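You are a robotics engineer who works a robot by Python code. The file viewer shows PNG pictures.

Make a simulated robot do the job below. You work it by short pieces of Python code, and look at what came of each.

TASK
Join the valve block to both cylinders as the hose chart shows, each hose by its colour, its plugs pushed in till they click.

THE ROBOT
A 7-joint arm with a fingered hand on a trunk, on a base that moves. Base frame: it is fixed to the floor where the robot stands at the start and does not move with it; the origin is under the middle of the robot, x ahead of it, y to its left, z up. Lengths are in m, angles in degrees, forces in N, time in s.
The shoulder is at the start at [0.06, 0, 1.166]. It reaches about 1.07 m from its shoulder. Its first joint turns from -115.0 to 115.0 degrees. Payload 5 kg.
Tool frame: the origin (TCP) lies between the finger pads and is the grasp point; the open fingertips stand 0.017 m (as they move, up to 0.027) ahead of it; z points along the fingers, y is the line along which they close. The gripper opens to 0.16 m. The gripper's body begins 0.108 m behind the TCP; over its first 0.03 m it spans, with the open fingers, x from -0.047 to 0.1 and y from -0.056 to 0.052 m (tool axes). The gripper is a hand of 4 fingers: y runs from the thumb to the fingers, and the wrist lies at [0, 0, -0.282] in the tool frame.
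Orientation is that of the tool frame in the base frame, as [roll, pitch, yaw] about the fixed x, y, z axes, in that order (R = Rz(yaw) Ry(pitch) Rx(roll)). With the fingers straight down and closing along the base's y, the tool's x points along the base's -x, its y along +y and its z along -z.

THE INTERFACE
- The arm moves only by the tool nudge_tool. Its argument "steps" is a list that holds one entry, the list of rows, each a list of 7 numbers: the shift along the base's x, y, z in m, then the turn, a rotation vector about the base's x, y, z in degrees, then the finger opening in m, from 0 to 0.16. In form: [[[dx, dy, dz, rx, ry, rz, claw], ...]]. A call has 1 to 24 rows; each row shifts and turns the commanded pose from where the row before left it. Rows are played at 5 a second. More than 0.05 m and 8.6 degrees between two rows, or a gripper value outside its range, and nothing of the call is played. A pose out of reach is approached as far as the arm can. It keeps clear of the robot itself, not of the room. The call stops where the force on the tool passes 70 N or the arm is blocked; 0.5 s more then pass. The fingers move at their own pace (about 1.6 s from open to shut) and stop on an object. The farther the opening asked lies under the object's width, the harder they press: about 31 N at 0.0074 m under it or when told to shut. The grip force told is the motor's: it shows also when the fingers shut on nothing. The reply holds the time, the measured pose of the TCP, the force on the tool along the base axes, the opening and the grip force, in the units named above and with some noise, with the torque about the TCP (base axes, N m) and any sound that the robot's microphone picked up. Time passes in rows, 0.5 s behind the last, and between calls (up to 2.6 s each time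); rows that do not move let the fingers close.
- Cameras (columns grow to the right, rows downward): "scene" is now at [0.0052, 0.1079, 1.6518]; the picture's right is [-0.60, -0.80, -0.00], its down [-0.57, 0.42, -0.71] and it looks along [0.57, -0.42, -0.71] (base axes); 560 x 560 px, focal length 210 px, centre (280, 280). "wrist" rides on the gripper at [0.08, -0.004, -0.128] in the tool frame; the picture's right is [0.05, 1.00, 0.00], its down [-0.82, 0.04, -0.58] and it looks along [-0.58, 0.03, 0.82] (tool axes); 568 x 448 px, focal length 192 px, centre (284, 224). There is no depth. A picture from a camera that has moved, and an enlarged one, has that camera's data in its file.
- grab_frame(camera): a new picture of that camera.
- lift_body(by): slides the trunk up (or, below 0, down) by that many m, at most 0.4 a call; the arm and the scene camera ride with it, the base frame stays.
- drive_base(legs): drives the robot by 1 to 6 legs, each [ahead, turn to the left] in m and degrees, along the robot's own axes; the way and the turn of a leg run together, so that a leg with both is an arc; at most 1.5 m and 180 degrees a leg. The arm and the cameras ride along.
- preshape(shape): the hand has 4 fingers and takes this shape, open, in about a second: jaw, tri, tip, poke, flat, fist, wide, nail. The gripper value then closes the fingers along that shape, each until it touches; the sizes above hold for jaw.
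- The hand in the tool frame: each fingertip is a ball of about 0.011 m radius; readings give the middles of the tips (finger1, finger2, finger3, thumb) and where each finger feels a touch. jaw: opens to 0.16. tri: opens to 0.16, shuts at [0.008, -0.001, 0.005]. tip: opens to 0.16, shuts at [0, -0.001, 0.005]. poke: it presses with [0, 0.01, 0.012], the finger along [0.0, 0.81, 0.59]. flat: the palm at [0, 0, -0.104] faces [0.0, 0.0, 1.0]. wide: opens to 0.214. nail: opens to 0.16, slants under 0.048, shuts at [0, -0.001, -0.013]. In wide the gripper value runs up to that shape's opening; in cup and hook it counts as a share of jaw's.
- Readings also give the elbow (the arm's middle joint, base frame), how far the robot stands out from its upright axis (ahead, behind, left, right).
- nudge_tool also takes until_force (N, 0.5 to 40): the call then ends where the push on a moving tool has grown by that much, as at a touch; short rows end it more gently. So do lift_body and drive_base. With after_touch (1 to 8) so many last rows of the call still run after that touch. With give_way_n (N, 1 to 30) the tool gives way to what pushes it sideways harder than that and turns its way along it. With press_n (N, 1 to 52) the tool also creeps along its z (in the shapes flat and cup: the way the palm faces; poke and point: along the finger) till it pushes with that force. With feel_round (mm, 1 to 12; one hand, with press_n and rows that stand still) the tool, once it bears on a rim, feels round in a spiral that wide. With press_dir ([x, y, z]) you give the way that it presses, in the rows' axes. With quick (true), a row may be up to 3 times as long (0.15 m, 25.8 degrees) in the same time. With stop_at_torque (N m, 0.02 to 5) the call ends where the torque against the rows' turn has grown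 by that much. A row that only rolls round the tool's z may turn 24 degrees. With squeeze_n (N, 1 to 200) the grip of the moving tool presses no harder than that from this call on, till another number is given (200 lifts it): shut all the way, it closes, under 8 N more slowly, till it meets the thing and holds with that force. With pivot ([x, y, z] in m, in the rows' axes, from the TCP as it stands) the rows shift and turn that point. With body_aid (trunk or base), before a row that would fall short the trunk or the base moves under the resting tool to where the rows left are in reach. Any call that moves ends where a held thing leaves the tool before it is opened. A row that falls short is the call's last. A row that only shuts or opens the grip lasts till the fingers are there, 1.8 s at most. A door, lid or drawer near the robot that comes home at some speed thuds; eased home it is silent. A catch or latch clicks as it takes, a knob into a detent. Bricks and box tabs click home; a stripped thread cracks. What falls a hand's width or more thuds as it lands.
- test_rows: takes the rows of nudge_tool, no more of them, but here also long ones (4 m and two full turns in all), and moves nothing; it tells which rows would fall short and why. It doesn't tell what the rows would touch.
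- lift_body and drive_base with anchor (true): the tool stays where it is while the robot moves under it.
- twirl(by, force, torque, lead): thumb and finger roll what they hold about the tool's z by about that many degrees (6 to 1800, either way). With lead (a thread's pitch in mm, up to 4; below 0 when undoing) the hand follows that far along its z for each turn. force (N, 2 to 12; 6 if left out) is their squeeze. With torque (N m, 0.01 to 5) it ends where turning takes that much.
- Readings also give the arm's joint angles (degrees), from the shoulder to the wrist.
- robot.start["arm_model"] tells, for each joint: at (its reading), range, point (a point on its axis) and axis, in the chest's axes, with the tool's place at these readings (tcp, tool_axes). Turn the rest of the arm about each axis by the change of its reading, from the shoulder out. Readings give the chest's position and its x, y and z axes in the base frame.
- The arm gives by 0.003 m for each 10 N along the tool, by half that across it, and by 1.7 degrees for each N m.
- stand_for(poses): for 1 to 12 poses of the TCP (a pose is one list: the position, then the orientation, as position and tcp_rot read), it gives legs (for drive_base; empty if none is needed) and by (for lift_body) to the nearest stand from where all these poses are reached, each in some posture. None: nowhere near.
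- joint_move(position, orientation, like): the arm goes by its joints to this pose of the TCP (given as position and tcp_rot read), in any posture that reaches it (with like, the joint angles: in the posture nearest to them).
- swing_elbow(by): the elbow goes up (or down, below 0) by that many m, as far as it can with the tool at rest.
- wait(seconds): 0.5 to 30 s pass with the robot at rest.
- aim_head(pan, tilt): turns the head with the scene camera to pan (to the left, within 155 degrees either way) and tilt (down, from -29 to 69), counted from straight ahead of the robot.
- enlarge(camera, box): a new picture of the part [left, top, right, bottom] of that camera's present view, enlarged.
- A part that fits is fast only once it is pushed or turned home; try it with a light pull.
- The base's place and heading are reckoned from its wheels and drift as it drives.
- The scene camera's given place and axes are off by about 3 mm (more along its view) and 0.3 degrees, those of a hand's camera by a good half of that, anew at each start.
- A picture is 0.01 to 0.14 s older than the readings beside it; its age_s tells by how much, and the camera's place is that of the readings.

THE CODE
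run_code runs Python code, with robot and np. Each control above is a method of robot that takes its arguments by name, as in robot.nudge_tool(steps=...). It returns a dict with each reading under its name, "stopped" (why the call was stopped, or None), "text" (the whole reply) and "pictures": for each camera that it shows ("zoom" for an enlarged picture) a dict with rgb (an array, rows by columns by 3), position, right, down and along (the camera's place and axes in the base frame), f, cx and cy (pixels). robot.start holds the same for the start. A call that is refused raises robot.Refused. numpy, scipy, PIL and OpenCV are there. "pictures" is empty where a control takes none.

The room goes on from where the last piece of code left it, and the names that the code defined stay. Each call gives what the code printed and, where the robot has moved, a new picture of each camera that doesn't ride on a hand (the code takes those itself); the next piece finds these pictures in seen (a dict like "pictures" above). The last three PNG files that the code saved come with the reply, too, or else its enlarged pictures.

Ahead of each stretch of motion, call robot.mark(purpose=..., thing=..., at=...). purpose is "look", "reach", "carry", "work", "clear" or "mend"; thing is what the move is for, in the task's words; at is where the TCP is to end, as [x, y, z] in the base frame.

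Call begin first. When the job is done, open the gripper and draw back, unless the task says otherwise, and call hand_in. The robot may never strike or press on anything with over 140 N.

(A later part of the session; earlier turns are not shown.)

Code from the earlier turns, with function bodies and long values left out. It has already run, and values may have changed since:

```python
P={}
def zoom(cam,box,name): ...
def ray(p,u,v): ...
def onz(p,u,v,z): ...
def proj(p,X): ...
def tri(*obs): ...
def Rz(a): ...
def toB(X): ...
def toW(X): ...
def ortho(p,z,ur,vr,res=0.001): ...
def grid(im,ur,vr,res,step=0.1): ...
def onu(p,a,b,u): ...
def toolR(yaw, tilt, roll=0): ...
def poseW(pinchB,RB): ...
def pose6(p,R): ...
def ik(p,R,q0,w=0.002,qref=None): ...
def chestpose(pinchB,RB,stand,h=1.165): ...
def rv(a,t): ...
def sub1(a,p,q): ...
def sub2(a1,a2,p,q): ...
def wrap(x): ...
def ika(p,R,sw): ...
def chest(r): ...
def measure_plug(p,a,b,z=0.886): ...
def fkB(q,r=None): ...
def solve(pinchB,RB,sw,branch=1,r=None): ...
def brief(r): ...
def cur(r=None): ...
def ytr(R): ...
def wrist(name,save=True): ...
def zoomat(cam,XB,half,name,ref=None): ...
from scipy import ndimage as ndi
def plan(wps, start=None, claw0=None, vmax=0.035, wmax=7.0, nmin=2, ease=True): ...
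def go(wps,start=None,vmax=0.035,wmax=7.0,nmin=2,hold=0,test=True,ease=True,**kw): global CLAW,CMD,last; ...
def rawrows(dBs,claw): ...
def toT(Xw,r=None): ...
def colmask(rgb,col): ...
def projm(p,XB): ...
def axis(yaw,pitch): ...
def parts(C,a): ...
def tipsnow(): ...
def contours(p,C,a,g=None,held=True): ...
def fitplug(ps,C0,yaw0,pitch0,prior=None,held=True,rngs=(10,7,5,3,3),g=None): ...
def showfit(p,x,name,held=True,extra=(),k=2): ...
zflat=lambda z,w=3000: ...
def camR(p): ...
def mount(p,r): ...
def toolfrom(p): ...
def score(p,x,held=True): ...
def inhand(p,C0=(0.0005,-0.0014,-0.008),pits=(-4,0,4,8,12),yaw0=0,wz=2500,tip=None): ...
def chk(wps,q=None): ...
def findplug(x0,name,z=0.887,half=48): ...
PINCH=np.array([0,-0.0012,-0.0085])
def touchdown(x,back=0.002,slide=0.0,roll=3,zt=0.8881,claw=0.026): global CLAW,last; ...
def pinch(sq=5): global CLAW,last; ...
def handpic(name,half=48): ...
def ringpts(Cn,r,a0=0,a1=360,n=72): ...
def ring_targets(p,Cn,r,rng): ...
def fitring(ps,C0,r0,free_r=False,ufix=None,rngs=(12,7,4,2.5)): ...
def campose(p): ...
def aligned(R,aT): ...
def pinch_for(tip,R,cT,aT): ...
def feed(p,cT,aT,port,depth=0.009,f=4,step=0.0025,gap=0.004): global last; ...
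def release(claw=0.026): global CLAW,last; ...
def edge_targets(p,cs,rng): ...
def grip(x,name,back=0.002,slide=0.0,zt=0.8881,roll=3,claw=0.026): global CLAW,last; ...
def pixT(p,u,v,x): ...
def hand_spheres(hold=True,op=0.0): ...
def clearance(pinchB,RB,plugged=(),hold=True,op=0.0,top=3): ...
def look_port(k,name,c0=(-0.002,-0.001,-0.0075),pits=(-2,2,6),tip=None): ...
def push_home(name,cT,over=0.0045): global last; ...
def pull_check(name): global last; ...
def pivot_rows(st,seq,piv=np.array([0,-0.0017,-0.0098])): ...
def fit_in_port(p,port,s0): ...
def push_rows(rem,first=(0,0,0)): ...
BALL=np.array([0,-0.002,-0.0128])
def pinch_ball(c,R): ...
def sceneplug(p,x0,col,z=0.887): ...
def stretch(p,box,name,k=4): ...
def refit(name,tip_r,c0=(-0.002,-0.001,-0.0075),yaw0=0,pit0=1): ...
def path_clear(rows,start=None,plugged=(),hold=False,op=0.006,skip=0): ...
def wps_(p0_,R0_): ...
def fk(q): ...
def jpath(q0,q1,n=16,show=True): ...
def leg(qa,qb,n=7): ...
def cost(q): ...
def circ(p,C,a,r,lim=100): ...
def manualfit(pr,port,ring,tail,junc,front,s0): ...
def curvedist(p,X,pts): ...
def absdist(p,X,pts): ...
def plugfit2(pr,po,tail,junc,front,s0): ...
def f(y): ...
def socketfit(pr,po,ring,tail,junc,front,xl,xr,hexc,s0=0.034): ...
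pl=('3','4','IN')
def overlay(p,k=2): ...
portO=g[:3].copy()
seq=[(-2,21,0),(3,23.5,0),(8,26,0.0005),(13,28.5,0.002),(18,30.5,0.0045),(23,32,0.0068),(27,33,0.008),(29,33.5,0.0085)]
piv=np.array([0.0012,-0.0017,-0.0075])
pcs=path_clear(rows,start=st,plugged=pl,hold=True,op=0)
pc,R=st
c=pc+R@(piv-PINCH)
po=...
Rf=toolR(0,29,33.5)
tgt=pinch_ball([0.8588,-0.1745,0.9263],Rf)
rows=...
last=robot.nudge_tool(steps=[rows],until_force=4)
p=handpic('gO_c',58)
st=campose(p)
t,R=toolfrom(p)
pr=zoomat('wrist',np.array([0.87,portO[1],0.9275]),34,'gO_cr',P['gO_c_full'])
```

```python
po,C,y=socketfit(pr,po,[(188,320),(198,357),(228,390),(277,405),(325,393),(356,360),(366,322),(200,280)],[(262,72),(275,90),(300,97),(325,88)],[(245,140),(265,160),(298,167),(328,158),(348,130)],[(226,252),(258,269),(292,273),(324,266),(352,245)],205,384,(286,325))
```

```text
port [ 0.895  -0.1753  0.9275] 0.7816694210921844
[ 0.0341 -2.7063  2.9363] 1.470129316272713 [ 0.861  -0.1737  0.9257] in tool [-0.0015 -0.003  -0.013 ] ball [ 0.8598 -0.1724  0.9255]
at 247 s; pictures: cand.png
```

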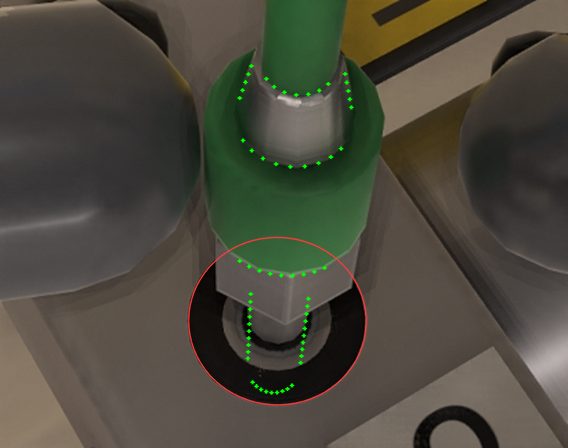

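```python
last=robot.nudge_tool(steps=[rawrows([[-0.0005,-0.0008,-0.0011]],0.014)+rawrows([[0,0,0]],0.0)],squeeze_n=19);CLAW=0.0;brief(last)
assert np.linalg.norm(last['ft_force'])<7 and last['finger_gap']>0.003
rows=push_rows(0.0222,first=(0.001,-0.0013,0.0015))
last=robot.nudge_tool(steps=[rows],until_force=22,squeeze_n=19);brief(last)
p=handpic('gO_push',58);st=campose(p);t,R=toolfrom(p);print(st[0],ytr(st[1]),'ball',t+R@BALL)
```

```text
{'stopped': None, 'clock': 248.9, 'finger_gap': 0.0091, 'finger_force': 19.0, 'joint angles': [34.7, 46.7, 13.3, 96.0, -112.9, -46.7, 36.0]}
 pinchB [ 0.8607 -0.1712  0.9216] F_B [ 1.6 -0.6  0.7] M_B [0. 0. 0.] ytr [ 0.1 29.  33.3]
  ['fingertips: [[0.0298, 0.1102, -0.0038], [-0.0006, 0.0127, -0.0133], [-0.0306, 0.1118, -0.0048], [0.0004, -0.0172, -0.0151]]', 'touch: [-, [-0.0005, 0.0058, -0.0139], -, [-0.0008, -0.0097, -0.0153]]', "joints allow a turn about the tool's z of: [140.0, -230.0]"]
{'stopped': None, 'clock': 251.4, 'finger_gap': 0.0096, 'finger_force': 18.7, 'joint angles': [33.0, 48.5, 12.5, 92.2, -113.7, -47.8, 38.7]}
 pinchB [ 0.8788 -0.1712  0.9202] F_B [-13.1   1.6  -1.4] M_B [ 0.01 -0.14 -0.09] ytr [ 0.1 29.  33.4]
  ['fingertips: [[0.0302, 0.0953, 0.0034], [-0.0006, 0.0127, -0.0133], [-0.0304, 0.0949, 0.0038], [0.0004, -0.0172, -0.0151]]', 'touch: [-, [-0.0001, 0.0061, -0.0146], -, [-0.0005, -0.0081, -0.0164]]', "joints allow a turn about the tool's z of: [130.0, -240.0]", 'heard: snap']
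[ 0.8795 -0.1725  0.9202] [ 0.278  29.1896 33.4938] ball [ 0.8774 -0.1752  0.9229]
at 251 s; pictures: scene, gO_push.png
```

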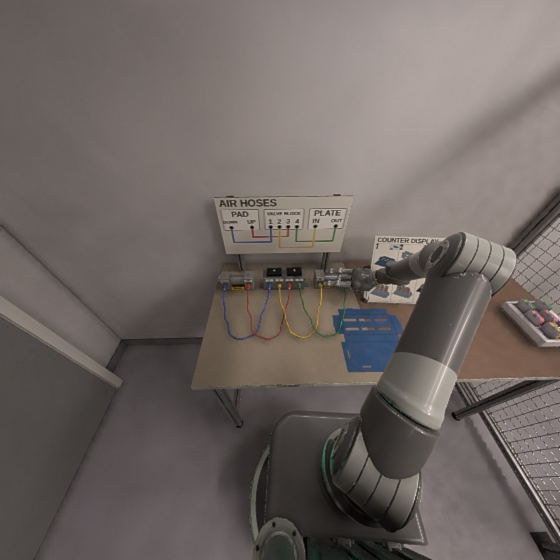

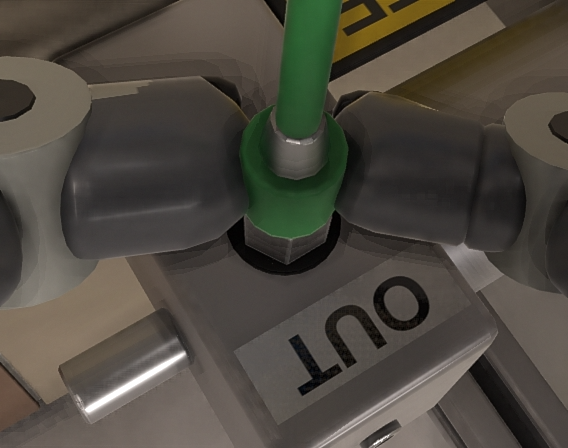

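```python
rows=rawrows([[-0.0035,0,0.0005],[-0.003,0,0.0005],[-0.002,0,0],[0,0,0],[0,0,0]],0.0)
last=robot.nudge_tool(steps=[rows]);brief(last)
p=handpic('gO_pull',58);st=campose(p);t,R=toolfrom(p);print(st[0],ytr(st[1]),'ball',t+R@BALL)
```

```text
{'stopped': None, 'clock': 252.4, 'finger_gap': 0.0084, 'finger_force': 19.1, 'joint angles': [33.2, 48.0, 12.5, 92.9, -113.4, -47.8, 38.4]}
 pinchB [ 0.8783 -0.1718  0.9232] F_B [ 3.9  1.3 -3.6] M_B [0.   0.   0.04] ytr [ 0.1 29.  33.4]
  ['mean force: [3.13, 0.28, -3.81]', 'fingertips: [[0.0302, 0.0953, 0.0034], [-0.0007, 0.0129, -0.0115], [-0.0304, 0.0949, 0.0038], [0.0005, -0.0176, -0.0145]]', 'touch: [-, [-0.0012, 0.0059, -0.0145], -, [-0.0014, -0.0091, -0.0147]]', "joints allow a turn about the tool's z of: [130.0, -240.0]"]
[ 0.878  -0.1724  0.9223] [ 0.1889 29.2105 33.486 ] ball [ 0.876  -0.1751  0.925 ]
at 252 s; pictures: scene, gO_pull.png
```

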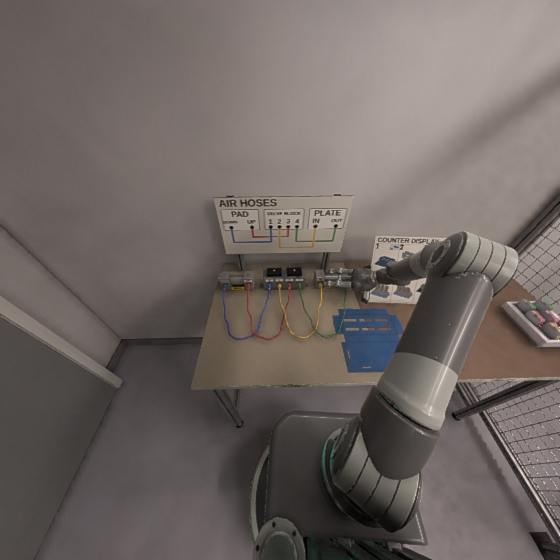

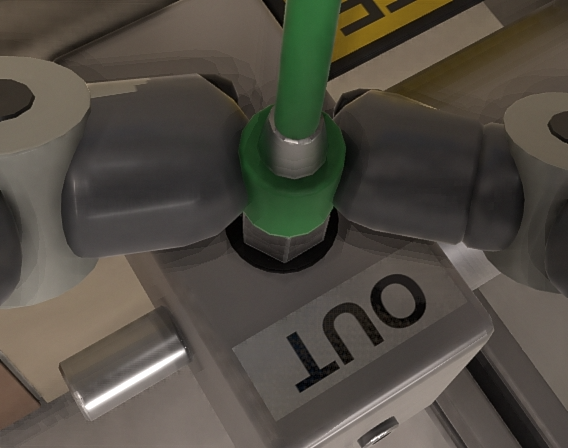

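```python
last=robot.nudge_tool(steps=[rawrows([[-0.0016,0,-0.0007],[0,0,0],[0,0,0]],0.0)]);brief(last)
p=handpic('gO_pull2',58);st=campose(p);print(st[0],ytr(st[1]))
pa,Ra=st
wps=[(pa+[-0.018,-0.0005,0.006],Ra,0.025),(pa+[-0.038,0.001,0.028],toolR(0,29,31),0.03),(pa+[-0.075,0.006,0.075],toolR(0,26,24),0.04),([0.70,-0.21,1.12],toolR(0,12,8),0.06),([0.62,-0.30,1.16],toolR(0,5,0),0.07)]
rows=plan(wps,start=st,claw0=0.022,vmax=0.03,wmax=6);print(len(rows))
for h in (True,False): print(path_clear(rows[:5],start=st,plugged=pl,hold=h,op=0.007),path_clear(rows,start=st,plugged=pl,hold=h,op=0.02,skip=5))
print(robot.test_rows(steps=[rows])['text'][:60]);chk(wps)
```

```text
{'stopped': None, 'clock': 253.1, 'finger_gap': 0.0083, 'finger_force': 19.1, 'joint angles': [33.2, 48.0, 12.4, 92.9, -113.4, -47.8, 38.3]}
 pinchB [ 0.8779 -0.1718  0.9232] F_B [ 6.1  0.9 -2.4] M_B [0.02 0.06 0.05] ytr [ 0.1 29.  33.4]
  ['mean force: [6.36, -1.48, -2.39]', 'fingertips: [[0.0302, 0.0953, 0.0034], [-0.0007, 0.0129, -0.0115], [-0.0304, 0.0949, 0.0038], [0.0005, -0.0176, -0.0145]]', 'touch: [-, [-0.0012, 0.006, -0.0136], -, [-0.0007, -0.0086, -0.0148]]', "joints allow a turn about the tool's z of: [130.0, -230.0]"]
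[ 0.8778 -0.1724  0.9223] [ 0.1948 29.2012 33.4675]
15
[((5.2, 'card', 'tK1'), 1), ((7.1, 'card', 'tK1'), 1), ((8.1, 'card', 'tbase'), 0)] [((87.1, 'card', 'tK2'), 5), ((99.8, 'card', 'tK2'), 5), ((112.6, 'card', 'tK2'), 6)]
[((5.2, 'card', 'tK1'), 1), ((7.1, 'card', 'tK1'), 1), ((8.1, 'card', 'tbase'), 0)] [((87.1, 'card', 'tK2'), 5), ((99.8, 'card', 'tK2'), 5), ((112.6, 'card', 'tK2'), 6)]
every row is in reach
fingertips at the last pose, as now be
[  35.   46.   13.   96. -113.  -48.   37.] 0.0 elbow [ 0.47 -0.2   1.41] wrist [ 0.73 -0.3   1.13] head dist 0.47
[  35.   40.   12.  101. -113.  -46.   36.] 0.0 elbow [ 0.45 -0.19  1.43] wrist [ 0.71 -0.29  1.16] head dist 0.45
[  31.   29.    9.  108. -121.  -46.   42.] 0.0 elbow [ 0.41 -0.14  1.48] wrist [ 0.68 -0.27  1.22] head dist 0.393
[  26.   11.    2.  108. -147.  -65.   72.] 0.0 elbow [ 0.32 -0.07  1.54] wrist [ 0.64 -0.25  1.38] head dist 0.276
[  30.    7.   -3.  105. -155.  -75.   72.] 0.0 elbow [ 0.3  -0.07  1.54] wrist [ 0.6  -0.3   1.43] head dist 0.258
at 253 s; pictures: scene, gO_pull2.png
```

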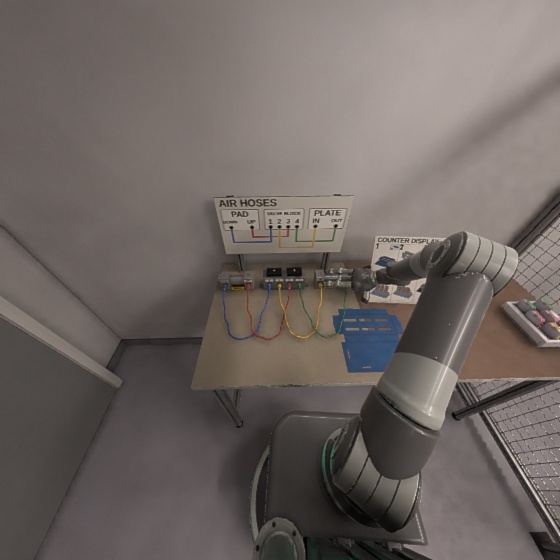

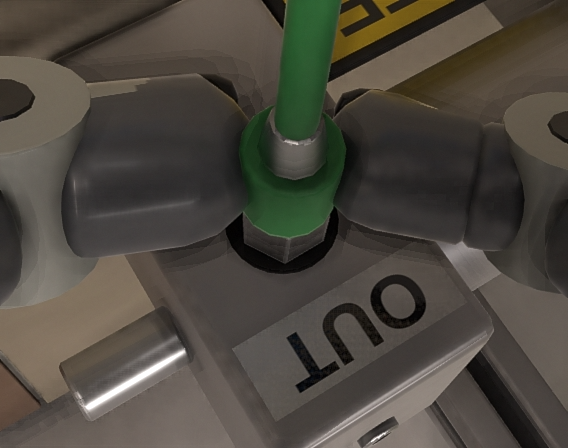

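```python
wps=[(pa+[-0.018,0.0,0.006],Ra,0.022),(pa+[-0.038,0.002,0.028],toolR(0,29,30),0.024),(pa+[-0.075,0.006,0.075],toolR(0,26,24),0.035),([0.71,-0.22,1.11],toolR(0,14,8),0.06),([0.64,-0.31,1.15],toolR(0,10,0),0.08)]
robot.mark(purpose='clear',thing='green hose plug in port OUT',at=[float(x) for x in poseW(*wps[-1][:2])[0]])
release(0.022)
go(wps,start=st,vmax=0.027,wmax=6)
s=robot.grab_frame(camera='scene')['pictures']['scene']
zoom('scene',[200,185,370,355],'final_all')
zoomat('scene',np.array([0.88,0.22,0.92]),47,'final_L',s);zoomat('scene',np.array([0.88,-0.04,0.92]),47,'final_R',s);
```

```text
{'stopped': None, 'clock': 254.0, 'finger_gap': 0.0182, 'finger_force': 0.0, 'joint angles': [33.3, 47.8, 12.4, 93.1, -113.3, -47.8, 38.3]}
 pinchB [ 0.8756 -0.175   0.9244] F_B [-0.8 -0.7  0.4] M_B [ 0.02 -0.    0.04] ytr [-0.1 29.2 33.2]
  ['fingertips: [[0.0301, 0.0991, 0.0029], [-0.0002, 0.0188, -0.012], [-0.0296, 0.0991, 0.0024], [0.0, -0.0225, -0.0134]]', "joints allow a turn about the tool's z of: [130.0, -240.0]"]
16 rows
{'stopped': None, 'clock': 257.8, 'finger_gap': 0.0797, 'finger_force': 0.1, 'joint angles': [25.5, 8.2, -9.2, 105.6, -152.3, -69.2, 65.9]}
 pinchB [ 0.6379 -0.3121  1.1508] F_B [-0.2 -0.1  0.2] M_B [ 0.02  0.02 -0.02] ytr [0.  9.8 0. ]
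  ['fingertips: [[0.0296, 0.1237, -0.0146], [0.0006, 0.0504, 0.0056], [-0.0308, 0.1251, -0.0151], [-0.0001, -0.0523, 0.0041]]', "joints allow a turn about the tool's z of: [110.0, -240.0]"]
at 258 s; pictures: scene, final_all.png, final_L.png, final_R.png
```

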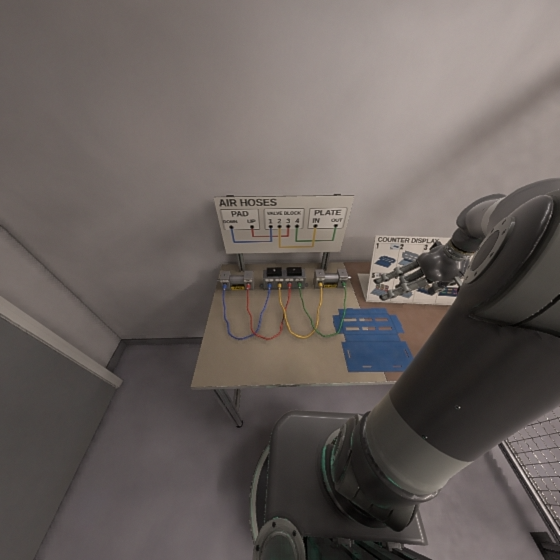

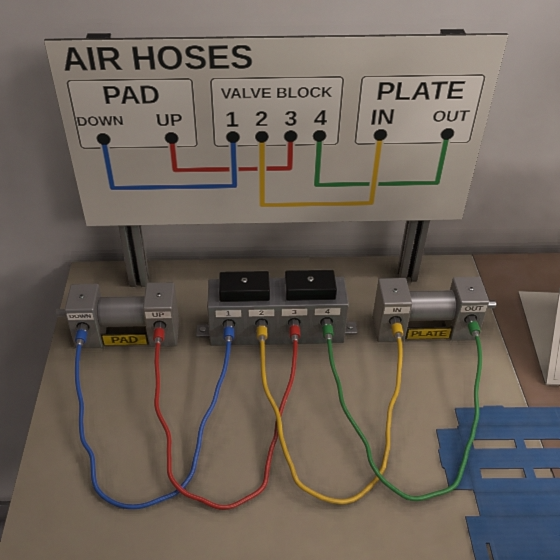

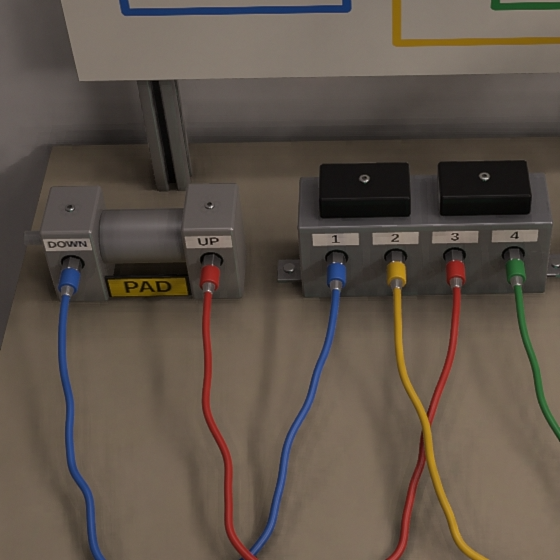

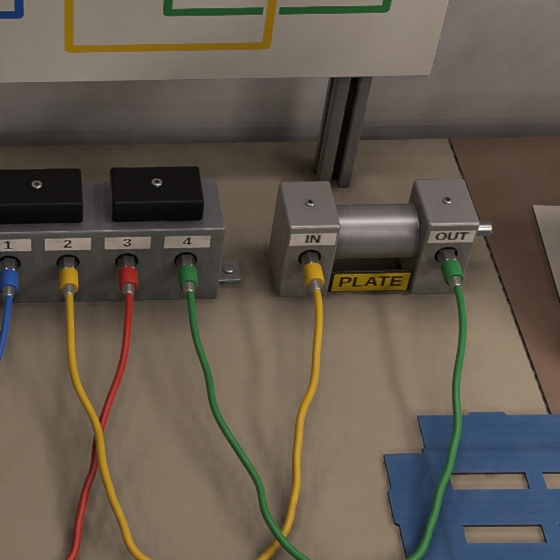

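```python
pz=zoomat('scene',np.array([0.66,-0.24,0.882]),60,'final_blank',s)
def blankbox(p):
    m=colmask(p['rgb'],'b');m=ndi.binary_opening(m,np.ones((3,3)));lab,n=ndi.label(m)
    c=projm(p,np.array([0.55,-0.22,0.882]));k=lab[int(c[1]),int(c[0])]
    ys,xs=np.where(lab==k);X=np.array([toB(onz(p,x+.5,y+.5,0.882)) for x,y in zip(xs[::3],ys[::3])]);return X[:,:2].min(0),X[:,:2].max(0)
for nm,p_ in (('start',robot.start['pictures']['scene']),('trail',P['gF_trail']),('now',pz)):
    try: print(nm,blankbox(p_))
    except Exception as e: print(nm,e)
overlay(pz).save('final_blank.png')
```

```text
start (array([-1343.6535,  -694.3277]), array([ 558.9771, 1761.1696]))
trail (array([ 0.4903, -0.3802]), array([ 0.7754, -0.0985]))
now (array([ 0.4881, -0.3839]), array([ 0.771 , -0.1097]))
at 258 s; pictures: final_blank.png
```

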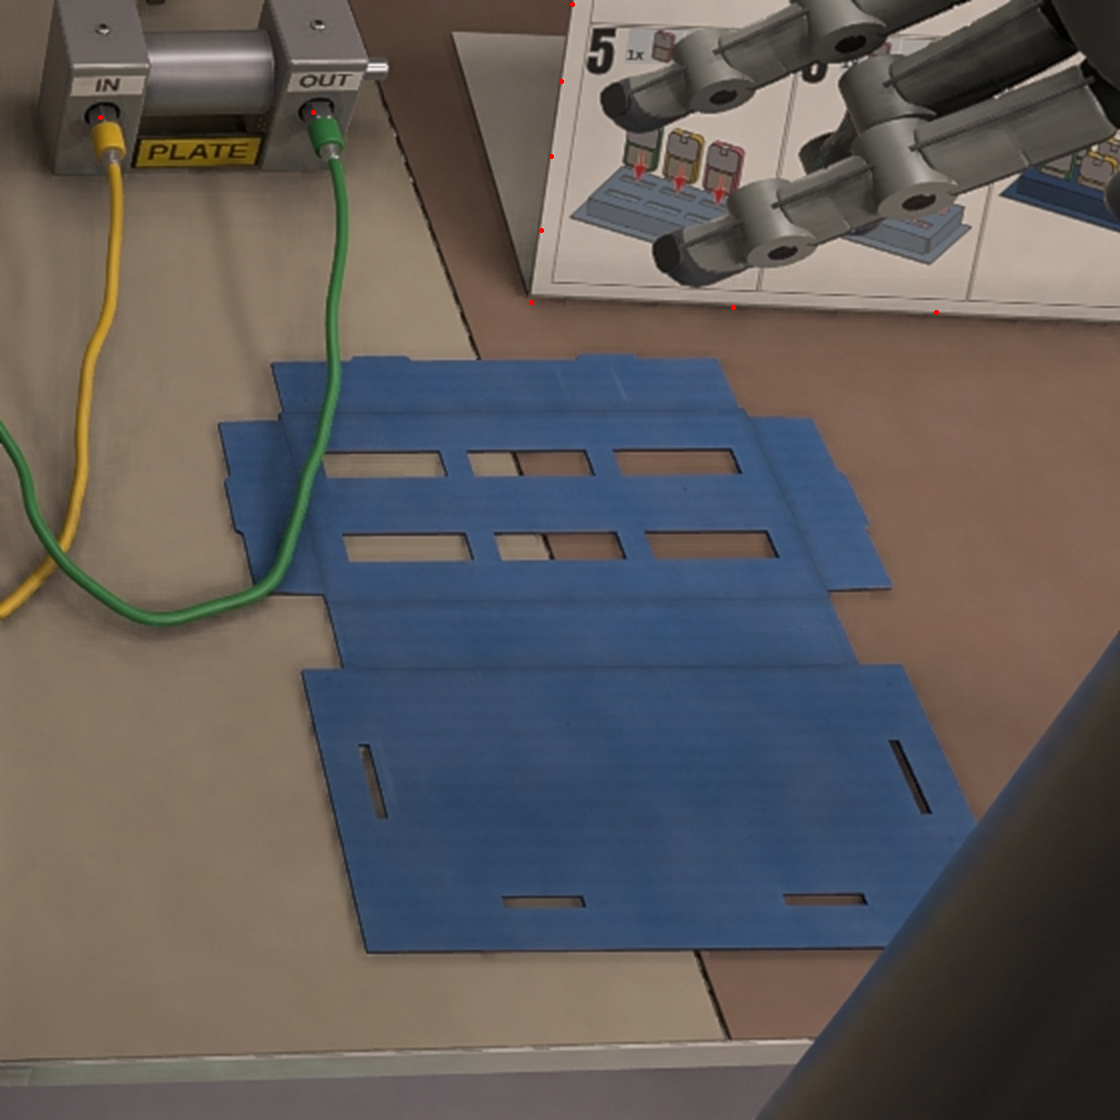

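Request:
hand_in()

```text
Handed in.
```

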